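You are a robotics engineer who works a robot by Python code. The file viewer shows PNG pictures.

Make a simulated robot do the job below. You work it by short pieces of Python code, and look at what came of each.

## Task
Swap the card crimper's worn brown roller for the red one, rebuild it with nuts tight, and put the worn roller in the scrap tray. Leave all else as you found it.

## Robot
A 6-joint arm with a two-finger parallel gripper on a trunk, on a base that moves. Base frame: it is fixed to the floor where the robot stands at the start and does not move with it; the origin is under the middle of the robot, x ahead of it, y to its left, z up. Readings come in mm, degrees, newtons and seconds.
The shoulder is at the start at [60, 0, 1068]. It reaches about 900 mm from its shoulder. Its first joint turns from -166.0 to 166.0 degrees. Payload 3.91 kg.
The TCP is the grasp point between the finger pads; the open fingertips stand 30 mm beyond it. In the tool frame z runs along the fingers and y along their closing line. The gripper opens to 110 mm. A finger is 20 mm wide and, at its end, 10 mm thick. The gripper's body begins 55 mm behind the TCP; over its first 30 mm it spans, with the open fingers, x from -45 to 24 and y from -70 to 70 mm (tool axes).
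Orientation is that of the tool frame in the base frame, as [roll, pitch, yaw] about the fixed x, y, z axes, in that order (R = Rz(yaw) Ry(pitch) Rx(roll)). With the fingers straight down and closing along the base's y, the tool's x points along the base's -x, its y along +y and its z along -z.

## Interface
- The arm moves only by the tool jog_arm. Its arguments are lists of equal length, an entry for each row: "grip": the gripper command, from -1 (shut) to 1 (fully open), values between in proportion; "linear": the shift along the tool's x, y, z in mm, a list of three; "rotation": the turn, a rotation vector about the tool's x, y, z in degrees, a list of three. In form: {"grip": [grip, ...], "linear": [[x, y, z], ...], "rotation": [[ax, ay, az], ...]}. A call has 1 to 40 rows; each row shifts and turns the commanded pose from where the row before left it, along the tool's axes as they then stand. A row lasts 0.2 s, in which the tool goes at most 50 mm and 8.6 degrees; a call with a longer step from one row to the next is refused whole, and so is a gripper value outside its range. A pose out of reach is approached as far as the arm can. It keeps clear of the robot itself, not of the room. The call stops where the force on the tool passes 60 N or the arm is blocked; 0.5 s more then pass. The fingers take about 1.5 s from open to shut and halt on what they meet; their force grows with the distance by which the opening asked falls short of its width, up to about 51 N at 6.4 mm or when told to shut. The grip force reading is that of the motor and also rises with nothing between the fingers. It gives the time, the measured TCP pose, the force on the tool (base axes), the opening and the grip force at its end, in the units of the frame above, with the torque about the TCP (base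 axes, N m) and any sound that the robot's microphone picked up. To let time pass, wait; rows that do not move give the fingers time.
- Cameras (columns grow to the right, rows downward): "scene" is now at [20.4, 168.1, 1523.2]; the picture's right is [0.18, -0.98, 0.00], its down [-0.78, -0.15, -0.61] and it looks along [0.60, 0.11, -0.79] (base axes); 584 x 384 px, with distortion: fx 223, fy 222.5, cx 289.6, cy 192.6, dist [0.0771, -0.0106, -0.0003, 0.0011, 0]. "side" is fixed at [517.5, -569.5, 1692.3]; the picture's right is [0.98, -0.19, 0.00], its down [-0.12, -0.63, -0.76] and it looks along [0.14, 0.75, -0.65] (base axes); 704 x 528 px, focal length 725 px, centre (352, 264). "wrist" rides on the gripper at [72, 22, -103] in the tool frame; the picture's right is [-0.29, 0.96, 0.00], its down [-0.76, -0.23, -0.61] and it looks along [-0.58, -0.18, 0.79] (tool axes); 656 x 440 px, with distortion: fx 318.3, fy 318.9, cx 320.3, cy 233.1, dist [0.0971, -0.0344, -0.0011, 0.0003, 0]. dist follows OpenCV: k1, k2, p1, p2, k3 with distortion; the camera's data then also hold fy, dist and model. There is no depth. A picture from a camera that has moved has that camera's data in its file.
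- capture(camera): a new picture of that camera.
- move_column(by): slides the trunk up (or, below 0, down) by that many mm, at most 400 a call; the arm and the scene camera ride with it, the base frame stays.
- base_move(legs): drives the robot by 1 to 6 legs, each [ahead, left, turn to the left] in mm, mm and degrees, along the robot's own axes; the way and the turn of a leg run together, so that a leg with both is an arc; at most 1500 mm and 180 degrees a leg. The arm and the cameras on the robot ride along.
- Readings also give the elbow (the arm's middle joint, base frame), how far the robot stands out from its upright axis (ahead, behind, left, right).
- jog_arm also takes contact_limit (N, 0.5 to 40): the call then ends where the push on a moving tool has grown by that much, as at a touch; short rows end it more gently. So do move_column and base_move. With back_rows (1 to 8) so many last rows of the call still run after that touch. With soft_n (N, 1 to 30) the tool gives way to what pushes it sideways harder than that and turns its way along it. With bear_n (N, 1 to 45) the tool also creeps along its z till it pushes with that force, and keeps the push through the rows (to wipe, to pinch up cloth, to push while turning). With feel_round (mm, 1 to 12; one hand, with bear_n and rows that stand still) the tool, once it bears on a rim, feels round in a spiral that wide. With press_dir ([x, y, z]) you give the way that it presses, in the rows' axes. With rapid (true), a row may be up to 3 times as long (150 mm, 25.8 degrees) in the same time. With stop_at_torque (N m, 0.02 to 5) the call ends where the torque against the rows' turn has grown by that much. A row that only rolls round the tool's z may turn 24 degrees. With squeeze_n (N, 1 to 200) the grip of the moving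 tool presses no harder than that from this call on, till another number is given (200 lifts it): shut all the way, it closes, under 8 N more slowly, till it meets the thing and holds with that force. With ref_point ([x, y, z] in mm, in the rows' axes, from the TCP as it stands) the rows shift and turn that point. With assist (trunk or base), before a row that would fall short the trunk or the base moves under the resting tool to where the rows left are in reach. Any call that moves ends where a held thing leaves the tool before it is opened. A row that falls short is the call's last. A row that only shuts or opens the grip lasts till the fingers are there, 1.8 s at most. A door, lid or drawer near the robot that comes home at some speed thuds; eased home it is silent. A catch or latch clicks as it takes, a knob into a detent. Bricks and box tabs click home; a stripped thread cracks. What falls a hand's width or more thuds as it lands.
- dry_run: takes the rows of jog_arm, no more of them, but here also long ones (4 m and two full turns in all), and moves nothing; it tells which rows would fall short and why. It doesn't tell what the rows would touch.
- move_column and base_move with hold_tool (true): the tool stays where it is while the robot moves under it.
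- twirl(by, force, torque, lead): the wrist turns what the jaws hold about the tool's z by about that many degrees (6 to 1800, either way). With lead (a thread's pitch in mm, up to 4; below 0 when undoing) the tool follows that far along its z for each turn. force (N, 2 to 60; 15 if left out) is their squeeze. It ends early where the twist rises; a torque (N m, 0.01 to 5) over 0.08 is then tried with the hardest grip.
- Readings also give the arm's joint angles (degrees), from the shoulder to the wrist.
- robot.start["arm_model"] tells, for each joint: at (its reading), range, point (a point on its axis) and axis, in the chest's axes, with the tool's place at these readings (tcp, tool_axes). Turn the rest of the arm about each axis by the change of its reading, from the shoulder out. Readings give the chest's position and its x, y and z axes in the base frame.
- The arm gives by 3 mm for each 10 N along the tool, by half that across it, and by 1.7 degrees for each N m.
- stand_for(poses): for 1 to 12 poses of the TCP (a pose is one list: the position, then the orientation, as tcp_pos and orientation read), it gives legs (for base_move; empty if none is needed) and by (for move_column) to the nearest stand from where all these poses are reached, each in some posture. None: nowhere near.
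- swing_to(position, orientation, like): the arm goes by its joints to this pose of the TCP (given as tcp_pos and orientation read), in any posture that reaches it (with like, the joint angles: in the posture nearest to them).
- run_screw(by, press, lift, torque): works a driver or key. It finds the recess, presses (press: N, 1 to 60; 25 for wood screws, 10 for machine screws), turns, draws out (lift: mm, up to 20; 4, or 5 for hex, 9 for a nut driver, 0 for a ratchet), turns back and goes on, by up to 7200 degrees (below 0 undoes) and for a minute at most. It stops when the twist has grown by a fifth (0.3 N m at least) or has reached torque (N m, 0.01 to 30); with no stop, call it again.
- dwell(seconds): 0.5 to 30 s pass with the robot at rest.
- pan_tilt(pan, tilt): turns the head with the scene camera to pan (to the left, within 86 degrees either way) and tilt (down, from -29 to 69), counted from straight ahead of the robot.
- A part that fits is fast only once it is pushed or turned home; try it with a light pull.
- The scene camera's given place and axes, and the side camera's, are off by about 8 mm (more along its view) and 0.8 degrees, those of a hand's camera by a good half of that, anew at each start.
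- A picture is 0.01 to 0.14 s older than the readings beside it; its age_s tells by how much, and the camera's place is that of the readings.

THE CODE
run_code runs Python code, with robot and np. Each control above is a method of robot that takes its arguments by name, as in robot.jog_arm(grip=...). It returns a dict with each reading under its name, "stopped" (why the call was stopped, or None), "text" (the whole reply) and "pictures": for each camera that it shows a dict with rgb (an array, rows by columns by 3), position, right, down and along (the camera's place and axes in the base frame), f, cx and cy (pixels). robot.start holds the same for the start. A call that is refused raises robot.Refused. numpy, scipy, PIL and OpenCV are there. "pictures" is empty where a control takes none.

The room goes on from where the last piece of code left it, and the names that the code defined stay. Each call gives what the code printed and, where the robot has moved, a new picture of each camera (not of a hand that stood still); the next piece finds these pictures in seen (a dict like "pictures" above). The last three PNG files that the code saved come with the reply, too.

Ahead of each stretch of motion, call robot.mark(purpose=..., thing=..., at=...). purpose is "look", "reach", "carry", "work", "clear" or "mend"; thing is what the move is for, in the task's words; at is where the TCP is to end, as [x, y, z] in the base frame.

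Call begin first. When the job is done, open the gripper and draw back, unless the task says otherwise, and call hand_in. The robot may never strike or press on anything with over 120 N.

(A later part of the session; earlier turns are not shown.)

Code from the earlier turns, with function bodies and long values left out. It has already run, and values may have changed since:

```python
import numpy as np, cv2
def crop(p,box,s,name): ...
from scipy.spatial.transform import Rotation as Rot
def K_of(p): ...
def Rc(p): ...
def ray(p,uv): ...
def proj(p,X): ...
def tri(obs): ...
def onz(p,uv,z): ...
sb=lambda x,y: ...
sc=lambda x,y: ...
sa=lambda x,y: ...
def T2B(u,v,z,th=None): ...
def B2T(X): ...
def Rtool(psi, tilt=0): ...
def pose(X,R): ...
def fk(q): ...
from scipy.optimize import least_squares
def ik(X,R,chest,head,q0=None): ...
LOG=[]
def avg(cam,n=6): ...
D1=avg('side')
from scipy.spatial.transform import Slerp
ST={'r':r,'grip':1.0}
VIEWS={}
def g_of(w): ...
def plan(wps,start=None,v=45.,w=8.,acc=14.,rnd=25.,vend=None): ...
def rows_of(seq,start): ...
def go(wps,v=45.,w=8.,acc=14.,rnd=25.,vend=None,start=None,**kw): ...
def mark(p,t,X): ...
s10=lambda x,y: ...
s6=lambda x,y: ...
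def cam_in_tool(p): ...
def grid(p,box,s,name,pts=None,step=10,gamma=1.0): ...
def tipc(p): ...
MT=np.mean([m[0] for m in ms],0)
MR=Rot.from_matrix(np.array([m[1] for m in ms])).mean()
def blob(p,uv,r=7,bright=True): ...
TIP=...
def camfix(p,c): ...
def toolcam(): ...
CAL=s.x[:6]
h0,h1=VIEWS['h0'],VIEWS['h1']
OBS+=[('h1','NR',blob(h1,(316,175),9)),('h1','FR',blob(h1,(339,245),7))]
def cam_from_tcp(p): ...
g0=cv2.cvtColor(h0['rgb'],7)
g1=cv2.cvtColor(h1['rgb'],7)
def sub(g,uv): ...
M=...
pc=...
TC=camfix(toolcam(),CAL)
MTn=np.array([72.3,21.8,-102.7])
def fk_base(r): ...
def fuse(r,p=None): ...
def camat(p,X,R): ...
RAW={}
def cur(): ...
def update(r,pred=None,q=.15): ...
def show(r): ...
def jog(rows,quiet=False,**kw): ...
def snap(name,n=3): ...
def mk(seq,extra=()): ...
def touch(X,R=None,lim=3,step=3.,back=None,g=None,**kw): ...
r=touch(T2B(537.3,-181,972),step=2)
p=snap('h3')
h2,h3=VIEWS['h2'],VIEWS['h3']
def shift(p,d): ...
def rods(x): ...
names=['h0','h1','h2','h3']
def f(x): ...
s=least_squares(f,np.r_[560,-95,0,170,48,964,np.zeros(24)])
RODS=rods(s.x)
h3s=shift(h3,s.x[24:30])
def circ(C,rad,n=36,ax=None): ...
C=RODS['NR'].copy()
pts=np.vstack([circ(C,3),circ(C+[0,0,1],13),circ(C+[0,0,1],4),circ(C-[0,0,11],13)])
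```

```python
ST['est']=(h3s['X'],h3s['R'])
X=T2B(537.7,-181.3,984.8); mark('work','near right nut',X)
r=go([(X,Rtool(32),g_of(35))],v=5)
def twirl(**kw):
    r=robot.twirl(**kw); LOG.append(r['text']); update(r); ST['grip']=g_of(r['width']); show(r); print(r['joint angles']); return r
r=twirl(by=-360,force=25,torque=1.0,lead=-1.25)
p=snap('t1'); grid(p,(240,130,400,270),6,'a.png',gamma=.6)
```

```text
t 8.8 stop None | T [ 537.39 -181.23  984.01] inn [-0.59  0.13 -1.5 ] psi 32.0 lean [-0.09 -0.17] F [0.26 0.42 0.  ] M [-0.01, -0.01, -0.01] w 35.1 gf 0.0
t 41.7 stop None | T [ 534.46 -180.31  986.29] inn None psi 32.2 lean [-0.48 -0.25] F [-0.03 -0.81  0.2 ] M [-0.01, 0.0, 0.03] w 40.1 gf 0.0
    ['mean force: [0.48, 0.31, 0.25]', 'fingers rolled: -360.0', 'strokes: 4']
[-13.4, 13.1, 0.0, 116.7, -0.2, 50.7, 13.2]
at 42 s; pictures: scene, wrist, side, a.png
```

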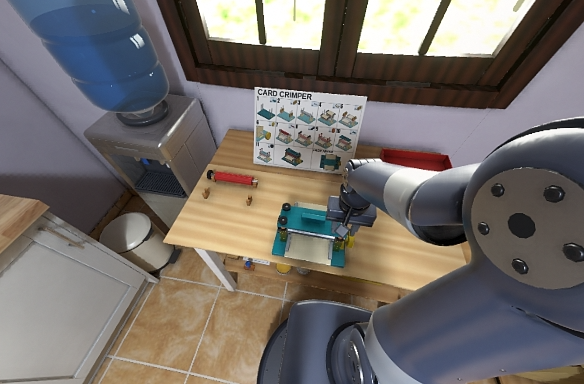

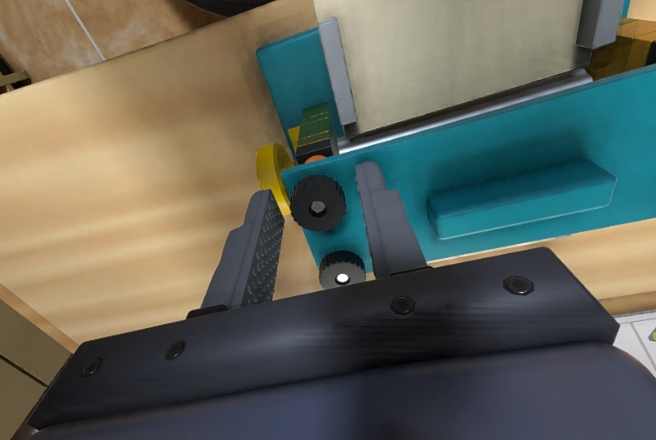

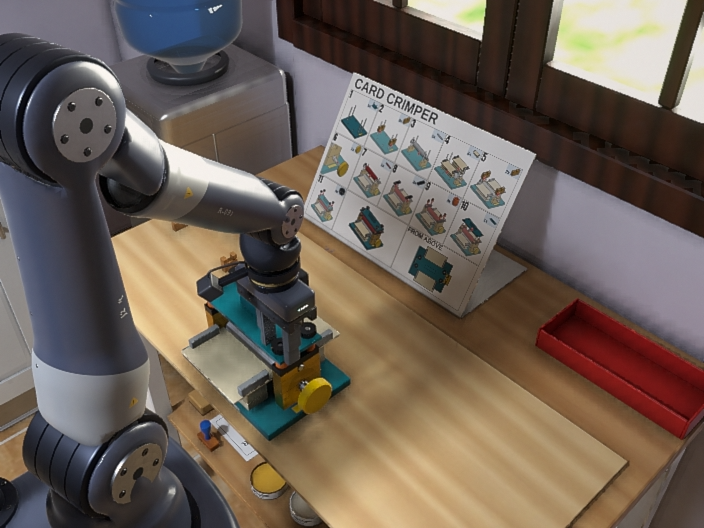

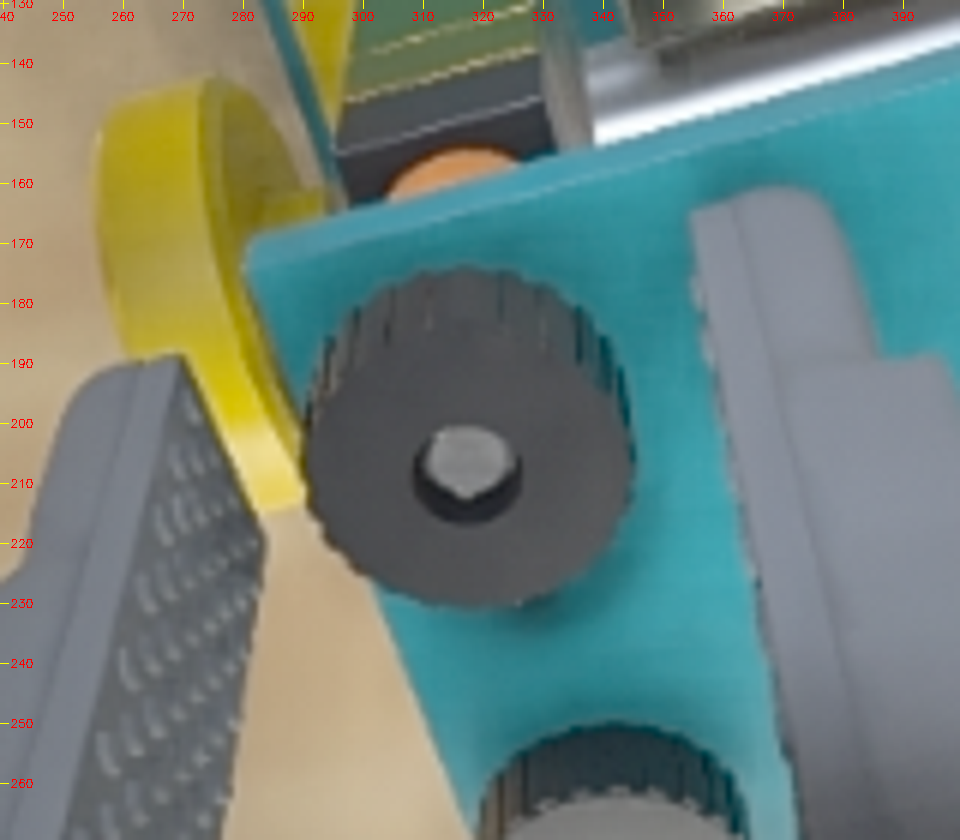

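```python
from scipy.ndimage import map_coordinates, gaussian_filter
def samp(p,uv):
    a=p['rgb'].astype(float); return np.stack([map_coordinates(a[:,:,c],[uv[:,1],uv[:,0]],order=1,mode='nearest') for c in range(3)],1)
def edge_along(p,uv,n,half=4.):
    t=np.arange(-half,half+.01,.25); c=samp(p,uv+t[:,None]*n); g=np.linalg.norm(c[4:]-c[:-4],axis=1); tt=t[2:-2]
    i=np.argmax(g); m=(g>.6*g[i])&(np.abs(tt-tt[i])<1.3); return uv+n*((g[m]*tt[m]).sum()/g[m].sum()),g[i]
def fit_circle(p,C,rad,angs,half=4,free_r=True,it=2):
    """fit a level circle at height C[2]; angs in degrees measured from the direction away from the camera"""
    C=np.array(C,float)
    for _ in range(it):
        d=C-p['position']; a0=np.arctan2(d[1],d[0]); P3=[]
        for a in np.radians(angs)+a0:
            e=np.array([np.cos(a),np.sin(a),0]); t=np.array([-np.sin(a),np.cos(a),0])
            u=proj(p,[C+rad*e,C+rad*e+.3*t,C+(rad+1)*e]); tg=u[1]-u[0]; n=np.array([tg[1],-tg[0]]);n/=np.linalg.norm(n)
            q,g=edge_along(p,u[0],n,half)
            if g>6: P3.append(onz(p,q,C[2]))
        P3=np.array(P3)
        s=least_squares(lambda x:np.r_[np.linalg.norm(P3[:,:2]-x[:2],axis=1)-x[2],(x[2]-rad)*(0 if free_r else 30)],[C[0],C[1],rad],loss='soft_l1',f_scale=.15)
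        C[:2]=s.x[:2]
        if free_r: rad=s.x[2]
        half=min(half,2.5)
    return C,rad,float(np.median(np.abs(s.fun)))
t1=VIEWS['t1']
for nm,v in(('h3',h3s),('t1',t1)):
    c=blob(v,proj(v,RODS['FR'])[0],8); off=onz(v,c,RODS['FR'][2])-RODS['FR']; v2=shift(v,np.r_[-off,0,0,0]); print(nm,'tool',B2T(v2['X']))
    for z in(963,964,965):
        C,rad,e=fit_circle(v2,[*RODS['NR'][:2],z],13,np.arange(-80,81,5)); print(z,B2T(C),rad,e)
```

```text
h3 tool [ 538.37 -180.97  983.13]
963 [ 537.59 -181.25  963.  ] 13.038219654189351 0.07606489946576822
964 [ 536.97 -181.05  964.  ] 12.952118513605022 0.10776889014140245
965 [ 536.35 -180.87  965.  ] 12.851848926916103 0.09527460879853589
t1 tool [ 534.84 -180.59  986.29]
963 [ 538.28 -181.47  963.  ] 13.233568906522583 0.07817165417763405
964 [ 537.65 -181.27  964.  ] 13.14106654282997 0.07374889256725137
965 [ 537.03 -181.09  965.  ] 13.04082433942998 0.08480986846892247
at 42 s; pictures: none, as the robot has not moved
```

```python
def imshift(a,b,box):
    x0,y0,x1,y1=box; A=cv2.cvtColor(a['rgb'],7).astype(np.float32)[y0:y1,x0:x1];B=cv2.cvtColor(b['rgb'],7).astype(np.float32)[y0:y1,x0:x1]
    cc,Wm=cv2.findTransformECC(A,B,np.eye(2,3,dtype=np.float32),cv2.MOTION_TRANSLATION,(3,100,1e-6),None,3); return Wm[:,2],round(cc,3)
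def crimper_moved():
    d=avg('side',3); print('crimper shift px',imshift(D1,d,(255,385,355,445)),imshift(D1,d,(180,340,260,410)),'ref',imshift(D1,d,(530,290,700,440))); return d
crimper_moved()
print(LOG[-1])
```

```text
crimper shift px (array([ 0.3 , -0.16], dtype=float32), 0.973) (array([ 0.02, -0.02], dtype=float32), 0.999) ref (array([-1.31,  1.49], dtype=float32), 0.865)
time_s: 41.7
tcp_pos: [548.6, 131.6, 986.1]
orientation: [-179.7, -0.5, -147.8]
ft_force: [0.4, -0.7, 0.2]
mean force: [0.48, 0.31, 0.25]
moment: [-0.01, 0.0, 0.03]
width: 40.1
grasp_force: 0.0
joint angles: [-13.4, 13.1, 0.0, 116.7, -0.2, 50.7, 13.2]
elbow: [382.5, -35.9, 1427.5]
trunk travel left (down, up): [-508.0, 82.0]
robot x, y, heading: [292.8, -106.3, 31.7]
stands out: [397.0, 296.0, 296.0, 296.0]
chest position: [293.3, -106.5, 1067.6]
chest axes: [[0.8497, 0.5273, -0.0003], [-0.5273, 0.8497, -0.0006], [-0.0001, 0.0006, 1.0]]
head pan, tilt: [10.6, 52.4]
fingers rolled: -360.0
strokes: 4
at 42 s; pictures: none, as the robot has not moved
```

```python
def psi_of(R):
    x=R.apply([-1,0,0]); return np.degrees(np.arctan2(x[1],x[0]))
def roll_seq(Xa,Xb,pa,pb,g,step=23.5,ease=True):
    n=int(np.ceil(abs(pb-pa)/step))+(1 if ease else 0)
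    st=np.ones(n); 
    if ease and n>2: st[0]=st[-1]=.5
    t=np.cumsum(st)/st.sum()
    return [(Xa+(Xb-Xa)*a,Rtool(pa+(pb-pa)*a),g) for a in t]
ST['est']=(T2B(534.8,-180.5,986.1),cur()[1])
X=T2B(537.6,-181.3,986.0); mark('work','near right nut',X)
seq=[(X,Rtool(26),g_of(36))]+roll_seq(X,X,26,-116,g_of(36),ease=False)
rows=mk(seq)
for i in range(1,len(seq)): rows['linear'][i]=[0.,0.,0.]; rows['rotation'][i][:2]=[0.,0.]
r=jog(rows); print(r['joint angles'])
p=snap('t2'); 
for z in(963,964,965):
    C,rad,e=fit_circle(p,[*RODS['NR'][:2],z],13,np.arange(-80,81,5)); print(z,B2T(C),rad,e,p['R'].inv().apply(C-p['X']))
grid(p,(240,130,400,270),6,'a.png',gamma=.6)
```

```text
t 43.7 stop None | T [ 536.51 -181.32  985.71] inn [-1.22 -0.03 -0.32] psi -116.2 lean [ 0.13 -0.09] F [-0.25  1.1   0.3 ] M [-0.02, -0.04, -0.01] w 36.2 gf 0.1
[-13.0, 13.2, 0.0, 116.7, 0.0, 50.1, 161.1]
963 [ 541.07 -180.34  963.  ] 14.288250138783907 0.4177134963331577 [ 4.36  1.51 22.72]
964 [ 540.94 -180.16  964.  ] 13.840456937894336 0.19799448218937066 [ 4.35  1.29 21.72]
965 [ 531.85 -182.24  965.  ] 11.613348318150692 0.14463085303539636 [-4.47 -1.73 20.7 ]
at 44 s; pictures: scene, wrist, side, a.png
```

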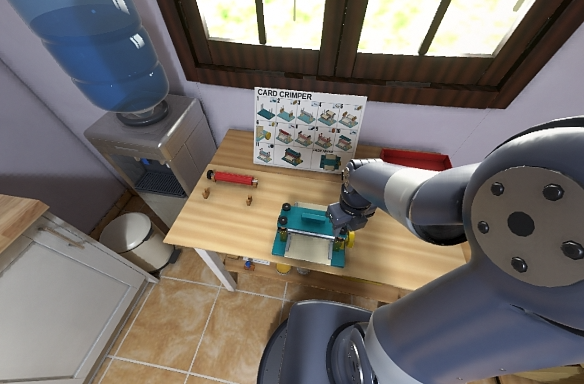

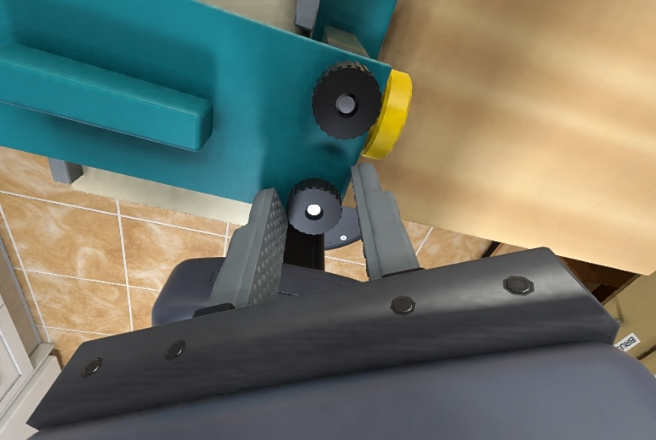

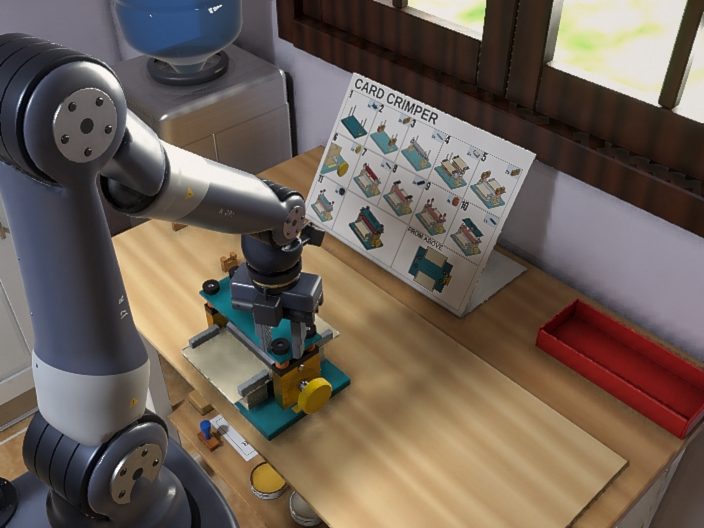

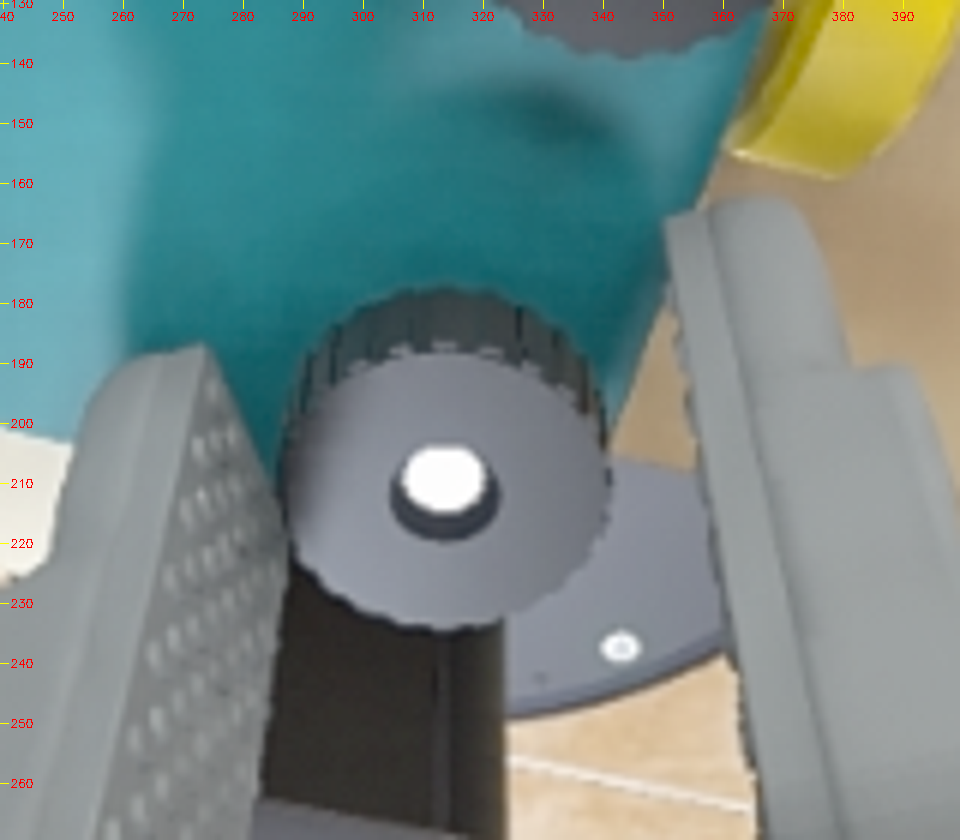

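```python
t2=VIEWS['t2']
OBS.append(('t2','NR',np.array([313.5,208.8]))); OBS.append(('t2','FR',blob(t2,(346,102),10)))
OBS.append(('t1','FR',blob(t1,proj(t1,RODS['FR'])[0],8))); OBS.append(('t1','NR',np.array([317.6,206.0])))
print(OBS[-4:], blob(t2,(313.5,209),9))
grid(t2,(300,50,400,150),8,'a.png',[OBS[-3][2]],gamma=.6)
TC0=toolcam()
def camat2(p,X,R,tc):
    q=dict(p); q['position']=X+R.apply(tc['position']); q['right'],q['down'],q['along']=(R.as_matrix()@Rc(tc).T).T; q['X'],q['R']=X,R; return q
names=['h0','h1','h2','h3','t1','t2']
def f(x,wt=1):
    Rd=rods(x);res=[]; tc=camfix(TC0,x[6:12]); d=x[16:].reshape(-1,6)
    vs={n:camat2(VIEWS[n],VIEWS[n]['X']+d[i,:3],Rot.from_rotvec(d[i,3:],degrees=True)*VIEWS[n]['R'],tc) for i,n in enumerate(names)}
    for v,k,uv in OBS: res+=list((proj(vs[v],Rd[k])[0]-uv)/.4)
    for w,s,sx,uv in TIP: res+=list(wt*(proj(tc,[sx*x[12]+x[15],s*(w/2+x[14]),x[13]])[0]-uv)/.5)
    res+=list((d[:,:3]/.5).ravel())+list((d[:,3:]/.1).ravel())
    res.append((vs['h1']['X'][2]-vs['h2']['X'][2]-18.55)/.2);res.append((vs['h0']['X'][2]-vs['h1']['X'][2]-40.2)/.2)
    return np.r_[res,x[6:9]/3,x[9:12]/.35,(x[12]-10)/1,(x[13]-30)/.7,x[14]/.4,x[15]/SX]
for SX in(.2,3):
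    s=least_squares(f,np.r_[562,-95,0,172,49,963,CAL,10,30,0,0,np.zeros(36)]); print(SX,s.cost,s.x[:16],'\n',s.x[16:].reshape(-1,6),s.fun[:42]); print(camfix(TC0,s.x[6:12])['position'],{k:B2T(v) for k,v in rods(s.x).items()})
```

```text
[('t2', 'NR', array([313.5, 208.8])), ('t2', 'FR', array([345.58, 104.61])), ('t1', 'FR', array([342.15, 277.45])), ('t1', 'NR', array([317.6, 206. ]))] [313.48 209.16]
0.2 10.847751833728912 [559.12 -96.01  -0.22 168.9   47.77 966.33   1.73  -0.36  -3.95   0.35
   0.1   -0.26   9.81  30.16   0.63   0.07] 
 [[-0.47 -0.01  0.02 -0.02  0.05 -0.03]
 [-0.32 -0.15 -0.4  -0.01  0.02  0.  ]
 [ 0.22  0.18 -0.2   0.01 -0.02  0.01]
 [-0.18 -0.   -0.01  0.   -0.    0.03]
 [ 0.38 -0.02  0.24  0.   -0.01  0.  ]
 [ 0.36  0.01  0.36 -0.    0.   -0.02]] [ 0.03  0.06 -0.04 -1.23 -0.03  0.96  0.14 -0.87 -0.04  0.06 -0.02 -0.52
 -0.35 -0.15  0.51  0.56 -0.59 -0.14  0.74  0.04 -0.46  0.83  0.52 -0.63
  0.03  0.03 -0.12  0.29 -0.56 -0.66  0.45  0.5  -0.74  0.04  0.35  0.22
  0.13  0.17 -0.13  0.71  0.31 -0.55]
[  75.31   24.28 -105.14] {'NR': array([ 534.91, -180.37,  966.33]), 'FR': array([ 582.68, -180.55,  966.33]), 'NL': array([535.56, -11.47, 966.33]), 'FL': array([583.33, -11.65, 966.33])}
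3 10.031079673385207 [559.17 -95.58  -0.21 170.05  48.18 964.93   1.5   -1.06  -4.25   0.36
   0.1   -0.26   9.79  30.15   0.57   0.99] 
 [[-0.36  0.13  0.07 -0.    0.04 -0.03]
 [-0.31 -0.07 -0.36 -0.01  0.02  0.  ]
 [ 0.14  0.22 -0.18  0.01 -0.01  0.02]
 [-0.25  0.04 -0.08  0.    0.    0.03]
 [ 0.3   0.03  0.18 -0.   -0.    0.  ]
 [ 0.48 -0.36  0.36 -0.01 -0.   -0.02]] [ 0.04  0.05  0.08 -1.    0.01  0.8   0.09 -0.67 -0.02  0.06  0.03 -0.48
 -0.31 -0.14  0.53  0.46 -0.55 -0.12  0.75 -0.05 -0.28  0.72  0.58 -0.46
  0.05 -0.04 -0.08  0.29 -0.57 -0.69  0.43  0.45 -0.97  0.06  0.16  0.24
 -0.06  0.17 -0.15  0.67  0.29 -0.61]
[  76.09   24.27 -104.95] {'NR': array([ 534.76, -180.51,  964.93]), 'FR': array([ 582.94, -180.69,  964.93]), 'NL': array([535.4 , -10.47, 964.93]), 'FL': array([583.57, -10.65, 964.93])}
at 44 s; pictures: a.png
```

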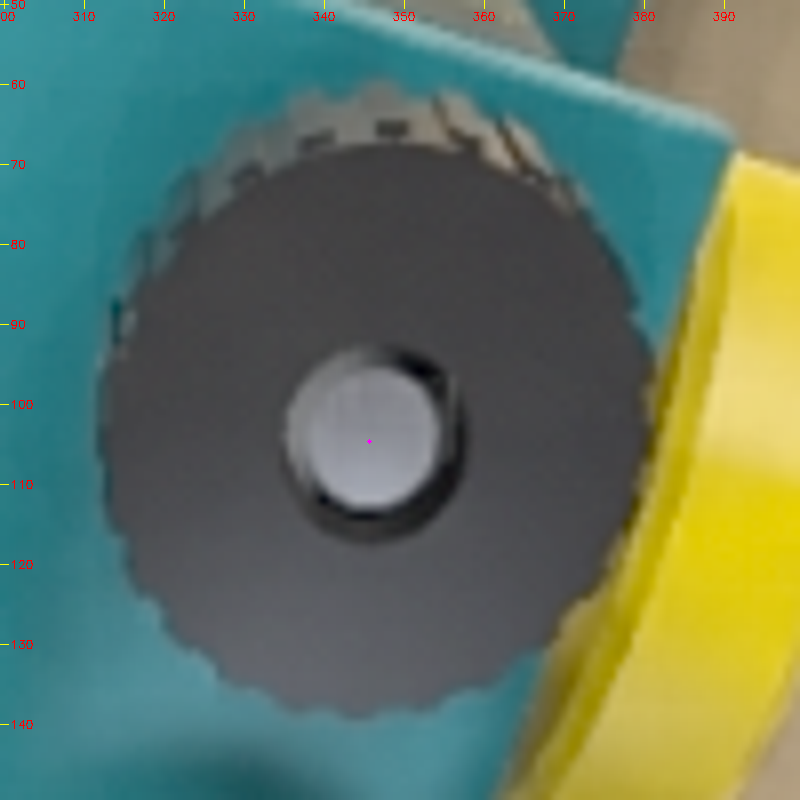

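```python
OBS[-3]=('t2','FR',np.array([345.6,104.1])); SX=1.5
s=least_squares(lambda x:np.r_[f(x),(x[3]-170)/.3,(x[4]-48)/.2],s.x); print(s.x[:16]); SOL=s.x.copy()
TC=camfix(TC0,s.x[6:12]); RODS=rods(s.x); print({k:B2T(v) for k,v in RODS.items()})
d=s.x[16:].reshape(-1,6)
for i,n in enumerate(names): VIEWS[n]=camat2(VIEWS[n],VIEWS[n]['X']+d[i,:3],Rot.from_rotvec(d[i,3:],degrees=True)*VIEWS[n]['R'],TC)
ST['est']=(VIEWS['t2']['X'],VIEWS['t2']['R']); print(B2T(cur()[0]))
for n in ('h3','t1','t2'):
    v=VIEWS[n]; 
    for z in (966,967):
        C,rad,e=fit_circle(v,[*RODS['NR'][:2],z],12.8,np.arange(-70,71,5),half=3); print(n,z,B2T(C),rad,e)
X=np.r_[RODS['NR'][:2],987.]; mark('work','near right nut',X)
R0=Rtool(-116)
r=jog(mk([(X,R0,g_of(36)),(X,R0,g_of(30)),(X,R0,-1.),(X,R0,-1.),(X,R0,-1.)]),squeeze_n=15)
def roll_rows(deg,dz,g,step=23.5,still=0):
    """deg>0: clockwise seen from above (tightening); dz>0: up"""
    n=int(np.ceil(abs(deg)/step))+1; st=np.ones(n); st[0]=st[-1]=.5; st/=st.sum()
    return dict(grip=[g]*(n+still),linear=[[0.,0.,float(-dz*a)] for a in st]+[[0.,0.,0.]]*still,rotation=[[0.,0.,float(deg*a)] for a in st]+[[0.,0.,0.]]*still)
r=jog(roll_rows(-148,.45,-1.,step=20,still=2))
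```

```text
[559.22 -95.6   -0.21 169.94  48.08 965.25   1.45  -0.76  -4.11   0.38
   0.14  -0.25   9.79  30.15   0.58   0.71]
{'NR': array([ 534.88, -180.48,  965.25]), 'FR': array([ 582.95, -180.65,  965.25]), 'NL': array([535.49, -10.54, 965.25]), 'FL': array([583.57, -10.71, 965.25])}
[ 536.73 -181.82  985.94]
h3 966 [ 535.16 -180.7   966.  ] 12.76750575303897 0.07688327196147782
h3 967 [ 534.59 -180.53  967.  ] 12.63595477741326 0.08043178216255154
t1 966 [ 535.8 -180.8  966. ] 12.949920761225668 0.08915059458309393
t1 967 [ 535.2 -180.6  967. ] 12.856435867780307 0.08709229306846922
t2 966 [ 533.41 -180.98  966.  ] 12.67740570258695 0.11004713981358982
t2 967 [ 534.05 -180.8   967.  ] 12.556086204290217 0.12225293095487721
t 45.4 stop None | T [ 535.67 -180.39  987.36] inn [1.57 0.17 0.71] psi -115.8 lean [-0. -0.] F [ 1.7 -2.   0.2] M [0.02, -0.02, -0.02] w 25.0 gf 12.9
    ['mean force: [0.95, -0.11, 0.38]']
t 47.7 stop None | T [ 535.39 -180.56  987.47] inn [-0.32 -0.18 -0.38] psi 32.3 lean [-0.2  -0.08] F [-4.96 -3.03  0.7 ] M [-0.07, 0.0, -0.02] w 25.0 gf 13.7
    ['mean force: [-2.57, -5.62, 0.04]']
at 48 s; pictures: scene, wrist, side
```

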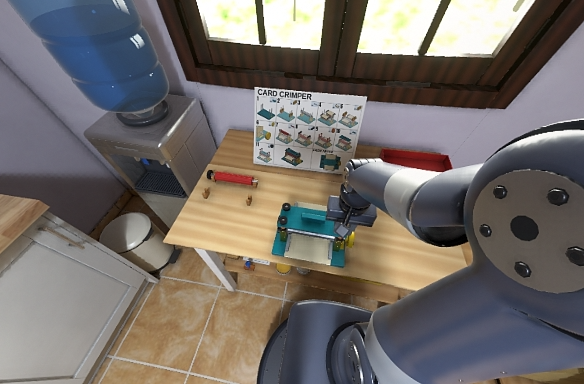

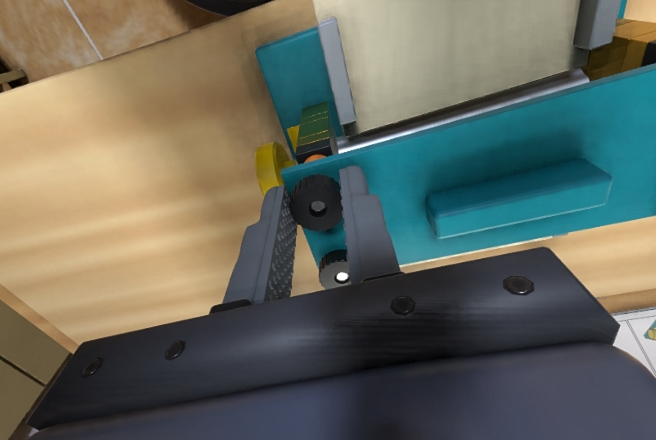

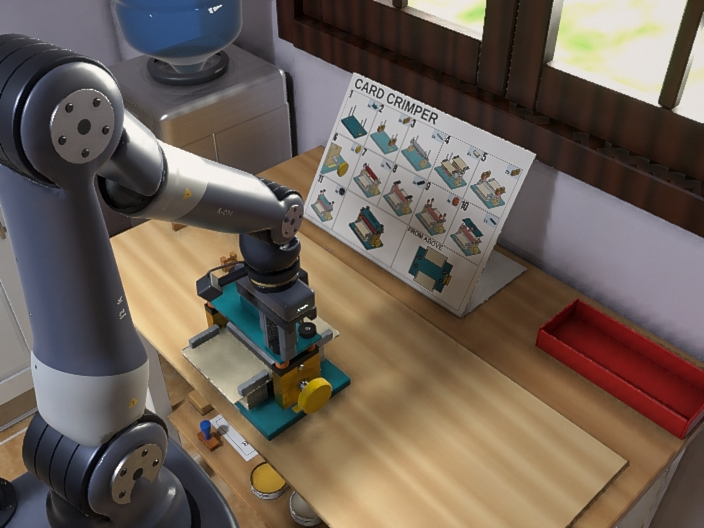

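```python
def cat(*rs):
    return {k:sum((list(r[k]) for r in rs),[]) for k in('grip','linear','rotation')}
def row(g,lin=(0,0,0),n=1): return dict(grip=[g]*n,linear=[[float(a) for a in lin]]*n,rotation=[[0.,0.,0.]]*n)
def mf(r): return B2T(r.get('mean force',r['ft_force']))
dl=cur()[1].inv().apply(T2B(-.35,-.3,0))
r=jog(cat(row(-1.,dl),roll_rows(-175,.5,-1.),row(-1.,(0,0,-1.2)),row(-1.,n=3)))
print(r['joint angles'],mf(r))
GO=g_of(33)
if mf(r)[2]<-2:
    r=jog(cat(row(GO,(0,0,1.2)),row(GO),roll_rows(323,0,GO)))
    r=jog(cat(row(-1.),roll_rows(-323,.9,-1.),row(-1.,(0,0,-1.2)),row(-1.,n=3))); print(r['joint angles'],mf(r))
p=snap('t3'); grid(p,(240,130,400,270),6,'a.png',gamma=.6)
```

```text
t 50.6 stop None | T [ 535.   -180.43  989.03] inn [-0.05  0.47 -0.15] psi -152.6 lean [ 0.   -0.06] F [ 1.48 -1.4  -4.  ] M [-0.04, -0.04, 0.0] w 24.9 gf 13.5
    ['mean force: [2.64, 0.0, -3.95]']
[-13.3, 12.5, 0.0, 116.8, 0.0, 50.7, -162.3] [ 2.24 -1.4  -3.95]
t 54.4 stop None | T [ 535.43 -180.14  987.89] inn [0.44 0.3  0.05] psi -116.1 lean [-0.09  0.12] F [-0.02 -0.22 -1.  ] M [0.02, 0.02, 0.01] w 33.4 gf 0.0
t 59.2 stop None | T [ 534.94 -179.96  989.39] inn [-0.5   0.19 -0.62] psi -152.9 lean [ 0.01 -0.09] F [-1.39 -1.84 -3.1 ] M [-0.07, 0.01, 0.03] w 24.8 gf 13.6
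    ['mean force: [0.13, -1.52, -2.95]']
[-13.3, 12.5, 0.0, 116.6, -0.1, 50.9, -162.0] [-0.7  -1.36 -2.95]
at 59 s; pictures: scene, wrist, side, a.png
```

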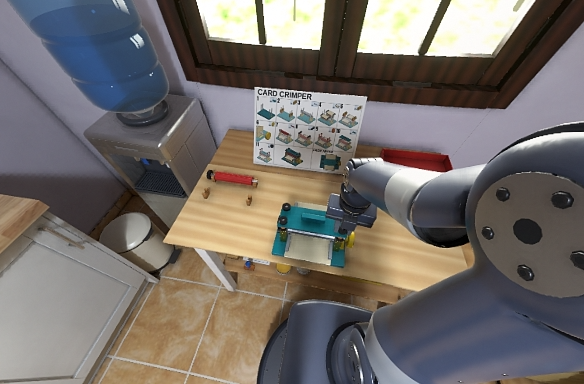

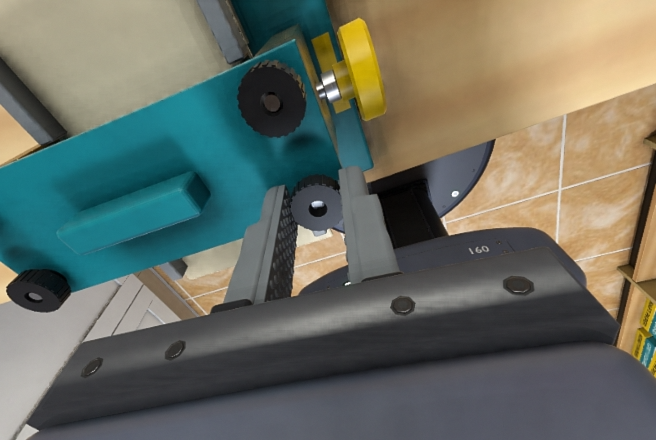

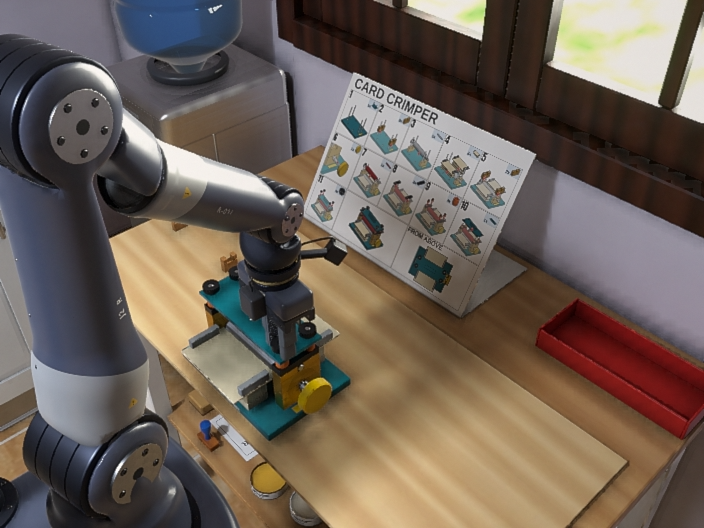

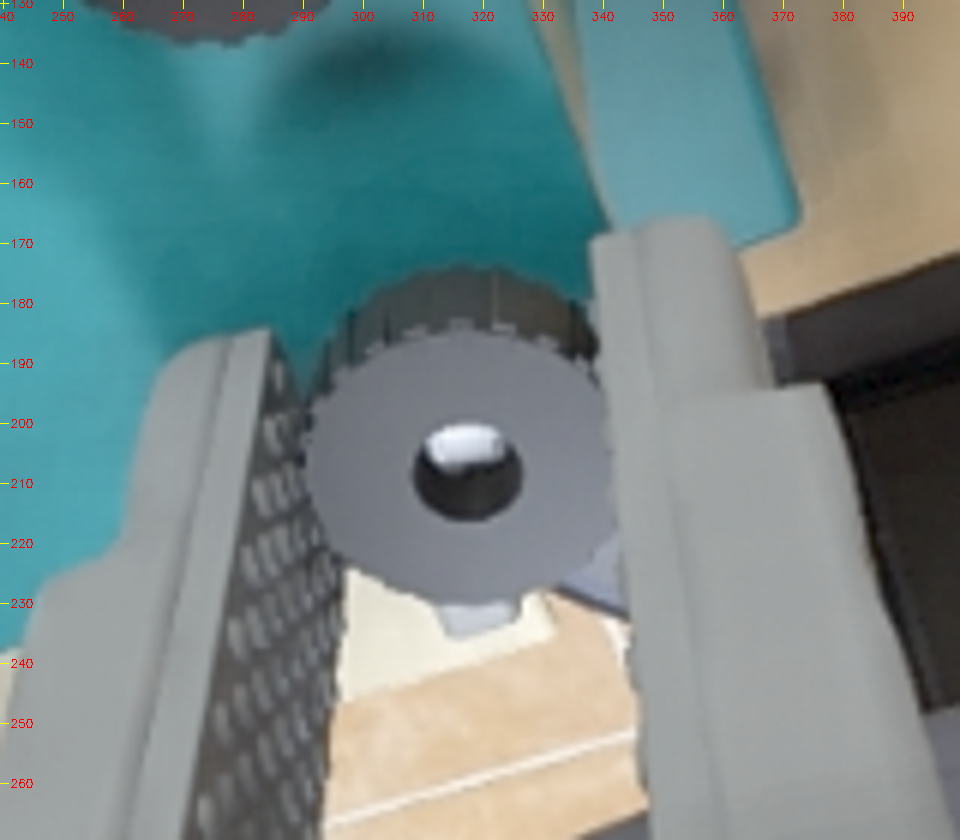

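```python
def undo_strokes(nmax,rise=1.0,pull=1.3,prev_pull=1.2,sweep=323):
    for i in range(nmax):
        r=jog(cat(row(GO,(0,0,prev_pull)),roll_rows(sweep,0,GO)),quiet=True); prev_pull=pull
        r=jog(cat(row(-1.),roll_rows(-sweep,rise,-1.),row(-1.,(0,0,-pull)),row(-1.,n=3)),quiet=True)
        print(i,r['time_s'],r['stopped'],B2T(cur()[0]),mf(r),r['width'],r['joint angles'][-1],r.get('sound'))
        if r['stopped'] or mf(r)[2]>-1.6 or np.linalg.norm(mf(r)[:2])>9: return r
    return r
r=undo_strokes(8)
p=snap('t4'); grid(p,(240,130,400,270),6,'a.png',gamma=.6); print(r['text'])
```

```text
0 67.6 None [ 535.61 -179.99  991.55] [ 2.55 -1.52 -4.91] 25.0 -162.4 None
1 75.9 None [ 534.29 -180.21  993.27] [-0.4  -0.43 -0.15] 25.2 -162.2 None
time_s: 75.9
tcp_pos: [548.6, 130.3, 993.6]
orientation: [-179.9, 0.1, 27.2]
ft_force: [0.6, -0.4, 0.3]
mean force: [-0.11, -0.58, -0.15]
moment: [-0.01, 0.01, -0.02]
width: 25.2
grasp_force: 12.3
joint angles: [-13.3, 12.0, 0.0, 116.3, 0.2, 51.7, -162.2]
elbow: [379.5, -43.3, 1430.2]
joints allow a turn about the tool's z of: [330.0, -10.0]
trunk travel left (down, up): [-508.0, 82.0]
robot x, y, heading: [292.8, -106.3, 31.7]
stands out: [441.0, 296.0, 296.0, 296.0]
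chest position: [293.3, -106.5, 1067.6]
chest axes: [[0.8497, 0.5273, -0.0003], [-0.5273, 0.8497, -0.0006], [-0.0001, 0.0006, 1.0]]
head pan, tilt: [10.6, 52.4]
at 76 s; pictures: scene, wrist, side, a.png
```

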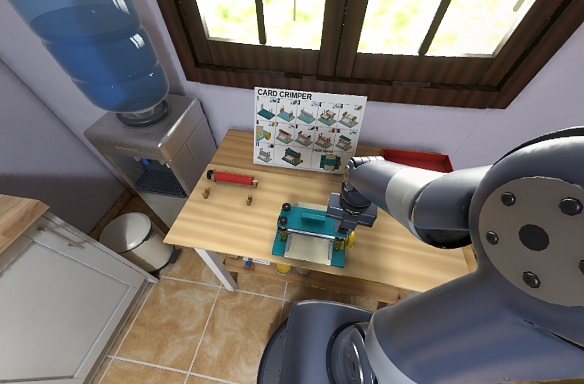

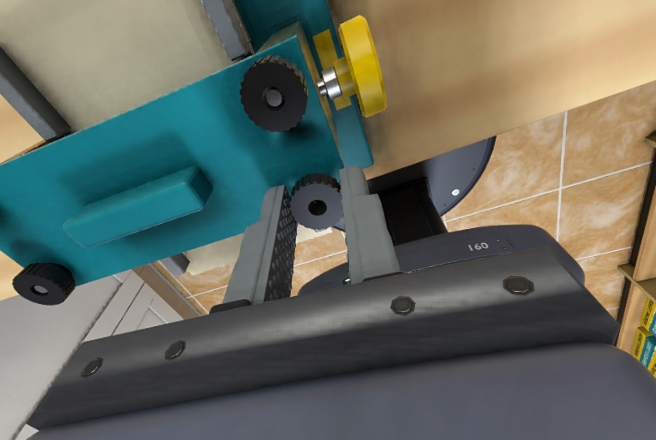

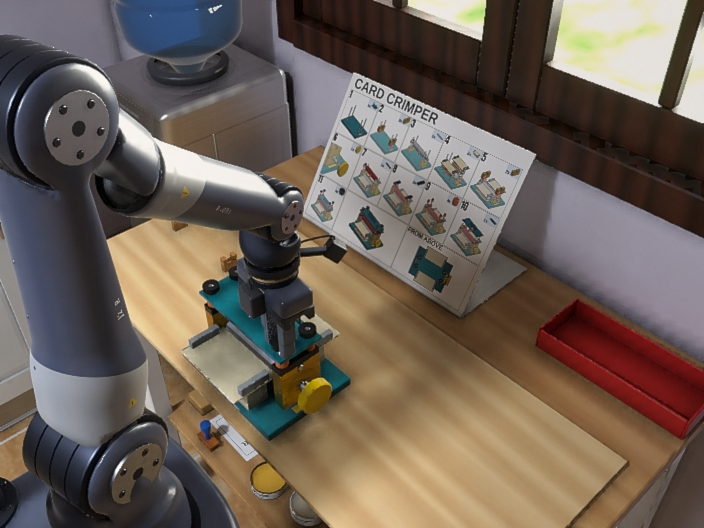

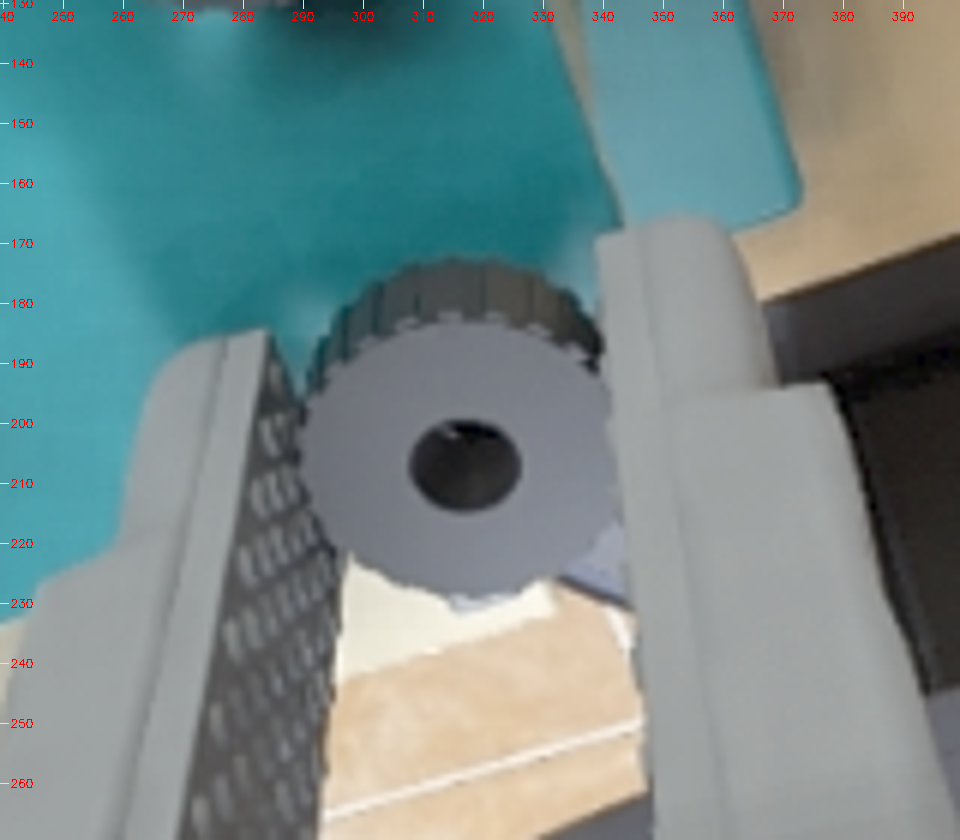

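```python
def path(wps,v=45.,w=20.,acc=14.,rnd=25.,vend=None,start=None):
    """wps: (X,psi,grip) with psi unwrapped; upright tool. Rows that also shift turn 8.4 deg at most"""
    pass
def psi_now():
    q=ST['r']['joint angles']; est=31.7-q[0]-q[6]; p=psi_of(cur()[1]); return p+360*round((est-p)/360)
def plan2(wps,v=45.,w=8.4,acc=14.,rnd=25.,vend=None,start=None):
    """wps: (X, psi or None, grip or None[, tilt]); psi unwrapped"""
    X0,R0=cur() if start is None else start[:2]
    Xs=[X0];Ps=[psi_now() if start is None else start[2]];G=[ST['grip']];Ti=[ST.get('tilt',0.)]
    for wp in wps:
        Xs.append(np.array(wp[0],float));Ps.append(Ps[-1] if wp[1] is None else wp[1]);G.append(G[-1] if wp[2] is None else wp[2]);Ti.append(wp[3] if len(wp)>3 else Ti[-1])
    L=[0.]
    for i in range(1,len(Xs)): L.append(L[-1]+max(np.linalg.norm(Xs[i]-Xs[i-1]),np.hypot(Ps[i]-Ps[i-1],Ti[i]-Ti[i-1])*v/w,1e-3))
    L=np.array(L);Xs=np.array(Xs)
    lin=lambda s:np.array([np.interp(s,L,Xs[:,k]) for k in range(3)])
    def pos(s):
        for i in range(1,len(L)-1):
            d1=np.linalg.norm(Xs[i]-Xs[i-1]);d2=np.linalg.norm(Xs[i+1]-Xs[i])
            a=min(rnd/max(d1,1e-6),.5)*(L[i]-L[i-1]); b=min(rnd/max(d2,1e-6),.5)*(L[i+1]-L[i])
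            if L[i]-a<s<L[i]+b:
                t=(s-L[i]+a)/(a+b); return (1-t)**2*lin(L[i]-a)+2*t*(1-t)*Xs[i]+t*t*lin(L[i]+b)
        return lin(s)
    n=1
    while True:
        st=np.array([min(v,acc*(i+1),(vend or acc)+acc*(n-i-1)) for i in range(n)])
        if st.sum()>=L[-1]: break
        n+=1
    ss=np.minimum(np.cumsum(st)*L[-1]/st.sum(),L[-1]); ST['tilt_next']=Ti[-1]
    return [(pos(s),Rtool(np.interp(s,L,Ps),np.interp(s,L,Ti)),float(np.interp(s,L,G))) for s in ss]
def go2(wps,v=45.,w=8.2,acc=14.,rnd=25.,vend=None,pre=None,post=None,**kw):
    seq=plan2(wps,v,w,acc,rnd,vend); rows=mk(seq)
    if pre: rows=cat(pre,rows)
    if post: rows=cat(rows,post)
    n=len(rows['grip']); assert n<=40,n
    r=jog(rows,**kw); ST['tilt']=ST['tilt_next']; return r
PARK={'nutNR':(535,-305),'nutFR':(595,-305),'nutNL':(525,115),'nutFL':(585,115)}
def inhand_nut(p):
    C=p['X']+p['R'].apply([0,0,21.]); C,rad,e=fit_circle(p,C,4.1,np.arange(0,360,12),half=4); return p['R'].inv().apply(C-p['X']),rad
print(inhand_nut(VIEWS['t4']),inhand_nut(VIEWS['t3']))
X0=cur()[0]; u,v=PARK['nutNR']; mark('carry','near right nut',T2B(u,v,857))
r=go2([(X0+[0,0,14],None,None)],v=8,acc=5)
r=go2([(X0+[0,0,28],195,None),(T2B(u,v,1010),110,None),(T2B(u,v,874),45,None)],rnd=30)
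p=snap('p1')
```

```text
(array([-0.71, -0.32, 21.  ]), np.float64(4.324188008794164)) (array([-1.47, -0.31, 21.  ]), np.float64(4.395067282013451))
t 76.8 stop None | T [ 534.81 -180.22 1007.76] inn [ 1.   -0.03  0.94] psi -152.9 lean [-0.02  0.07] F [-0.37  0.35  0.5 ] M [-0.01, -0.03, -0.04] w 25.2 gf 12.5
t 81.9 stop None | T [ 535.1  -305.24  874.72] inn [ 0.1  -0.25  0.75] psi 45.0 lean [-0.22 -0.09] F [ 0.47 -0.76  0.1 ] M [-0.01, -0.01, 0.01] w 25.2 gf 12.6
at 82 s; pictures: scene, wrist, side
```

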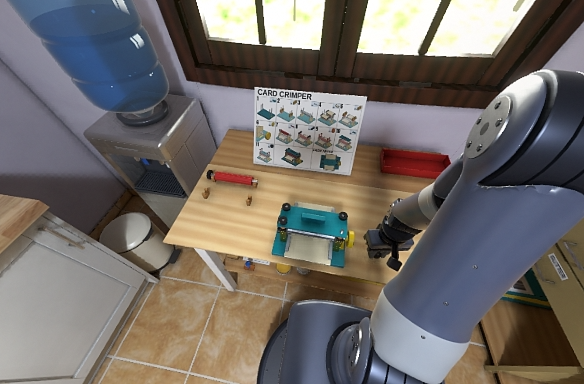

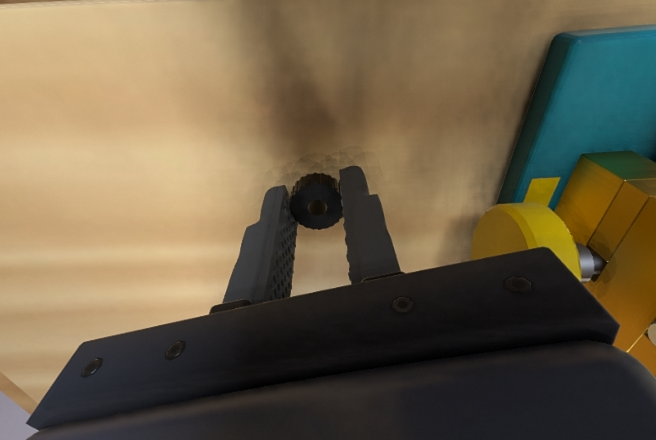

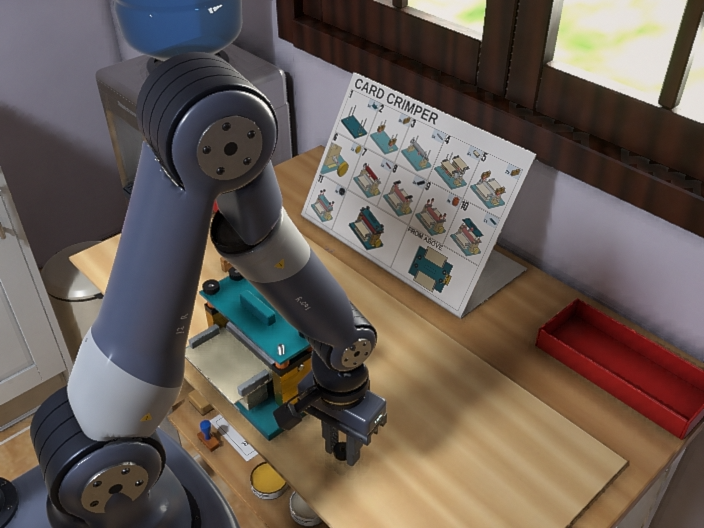

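```python
r=touch(T2B(u,v,845),lim=2.5,step=3)
p=snap('p2'); grid(p,(240,130,400,270),6,'a.png',gamma=.5)
```

```text
t 83.6 stop stopped in row 6: the force on the tool changed by as much as was asked; the commanded pose now lies on the row's line, as far along as the tool got | T [ 535.04 -304.73  861.5 ] inn None psi 45.1 lean [-0.24 -0.11] F [ 0.34 -0.21  0.3 ] M [0.01, -0.03, -0.01] w 25.2 gf 12.4
    ["stopped in row 6: the force on the tool changed by as much as was asked; the commanded pose now lies on the row's line, as far along as the tool got"]
at 84 s; pictures: scene, wrist, side, a.png
```

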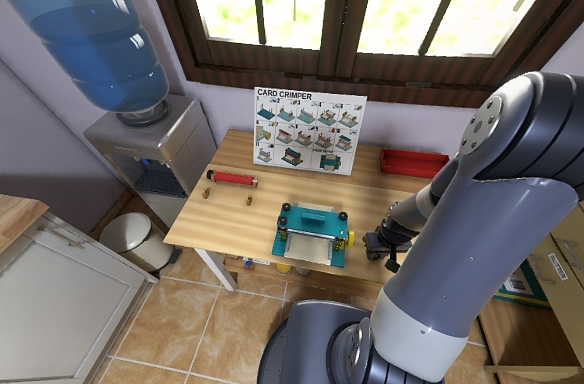

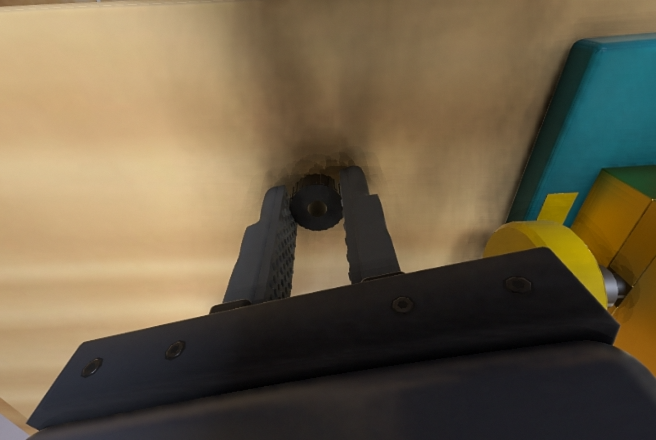

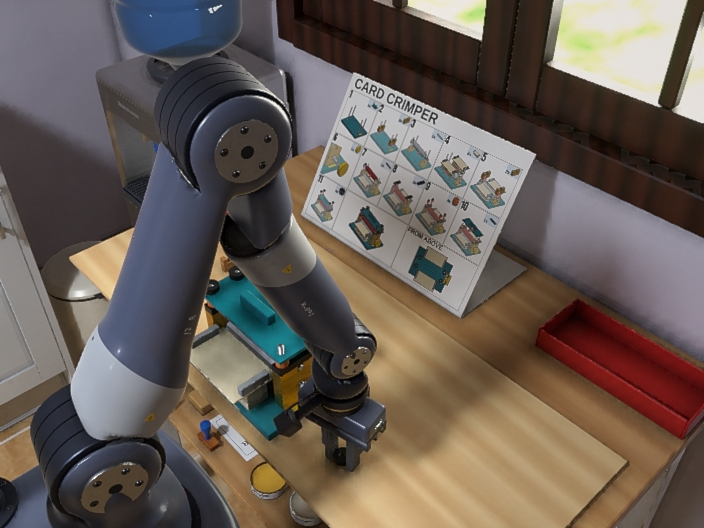

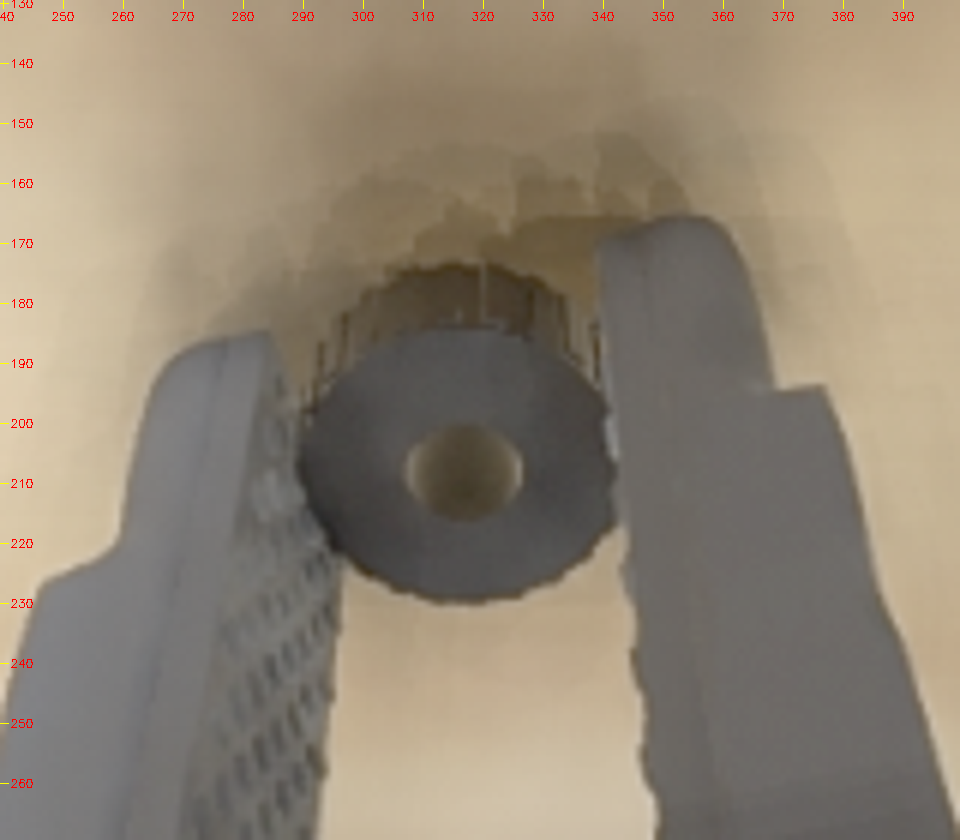

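```python
PUT={'nutNR':(cur()[0].copy(),psi_now())}
GO=g_of(35)
X0=cur()[0]; mark('clear','near right nut',X0+[0,0,30])
r=jog(row(g_of(37)),quiet=True); p=snap('put_nutNR')
Xn=np.r_[RODS['FR'][:2],1006.]; mark('reach','far right nut',Xn-[0,0,20])
r=go2([(X0+[0,0,60],40,None),(T2B(550,-290,1020),-35,None),(Xn+[0,0,14],-105,None),(Xn,-118,None)],rnd=30)
def see_rod(name,k,rr=9):
    p=snap(name); uv=proj(p,RODS[k])[0]; c=blob(p,uv,rr); X=onz(p,c,RODS[k][2]); print('rod',k,B2T(X),'off',B2T(X-RODS[k])); 
    C,rad,e=fit_circle(p,[*X[:2],966.],12.75,np.arange(-80,81,5),half=3); print('nut',B2T(C),rad,e); return p,C
p,C=see_rod('f1','FR',8); grid(p,(240,110,400,250),6,'a.png',proj(p,circ(C,12.75)),gamma=.6)
```

```text
t 89.7 stop None | T [ 582.59 -180.33 1006.12] inn [-0.38  0.34  0.12] psi -117.9 lean [0.15 0.16] F [-0.28 -0.06  0.4 ] M [0.02, -0.01, 0.02] w 37.4 gf 0.0
rod FR [ 583.22 -179.6   965.25] off [0.27 1.05 0.  ]
nut [ 583.17 -179.63  966.  ] 12.847028964517012 0.14204407762746563
at 90 s; pictures: scene, wrist, side, a.png
```

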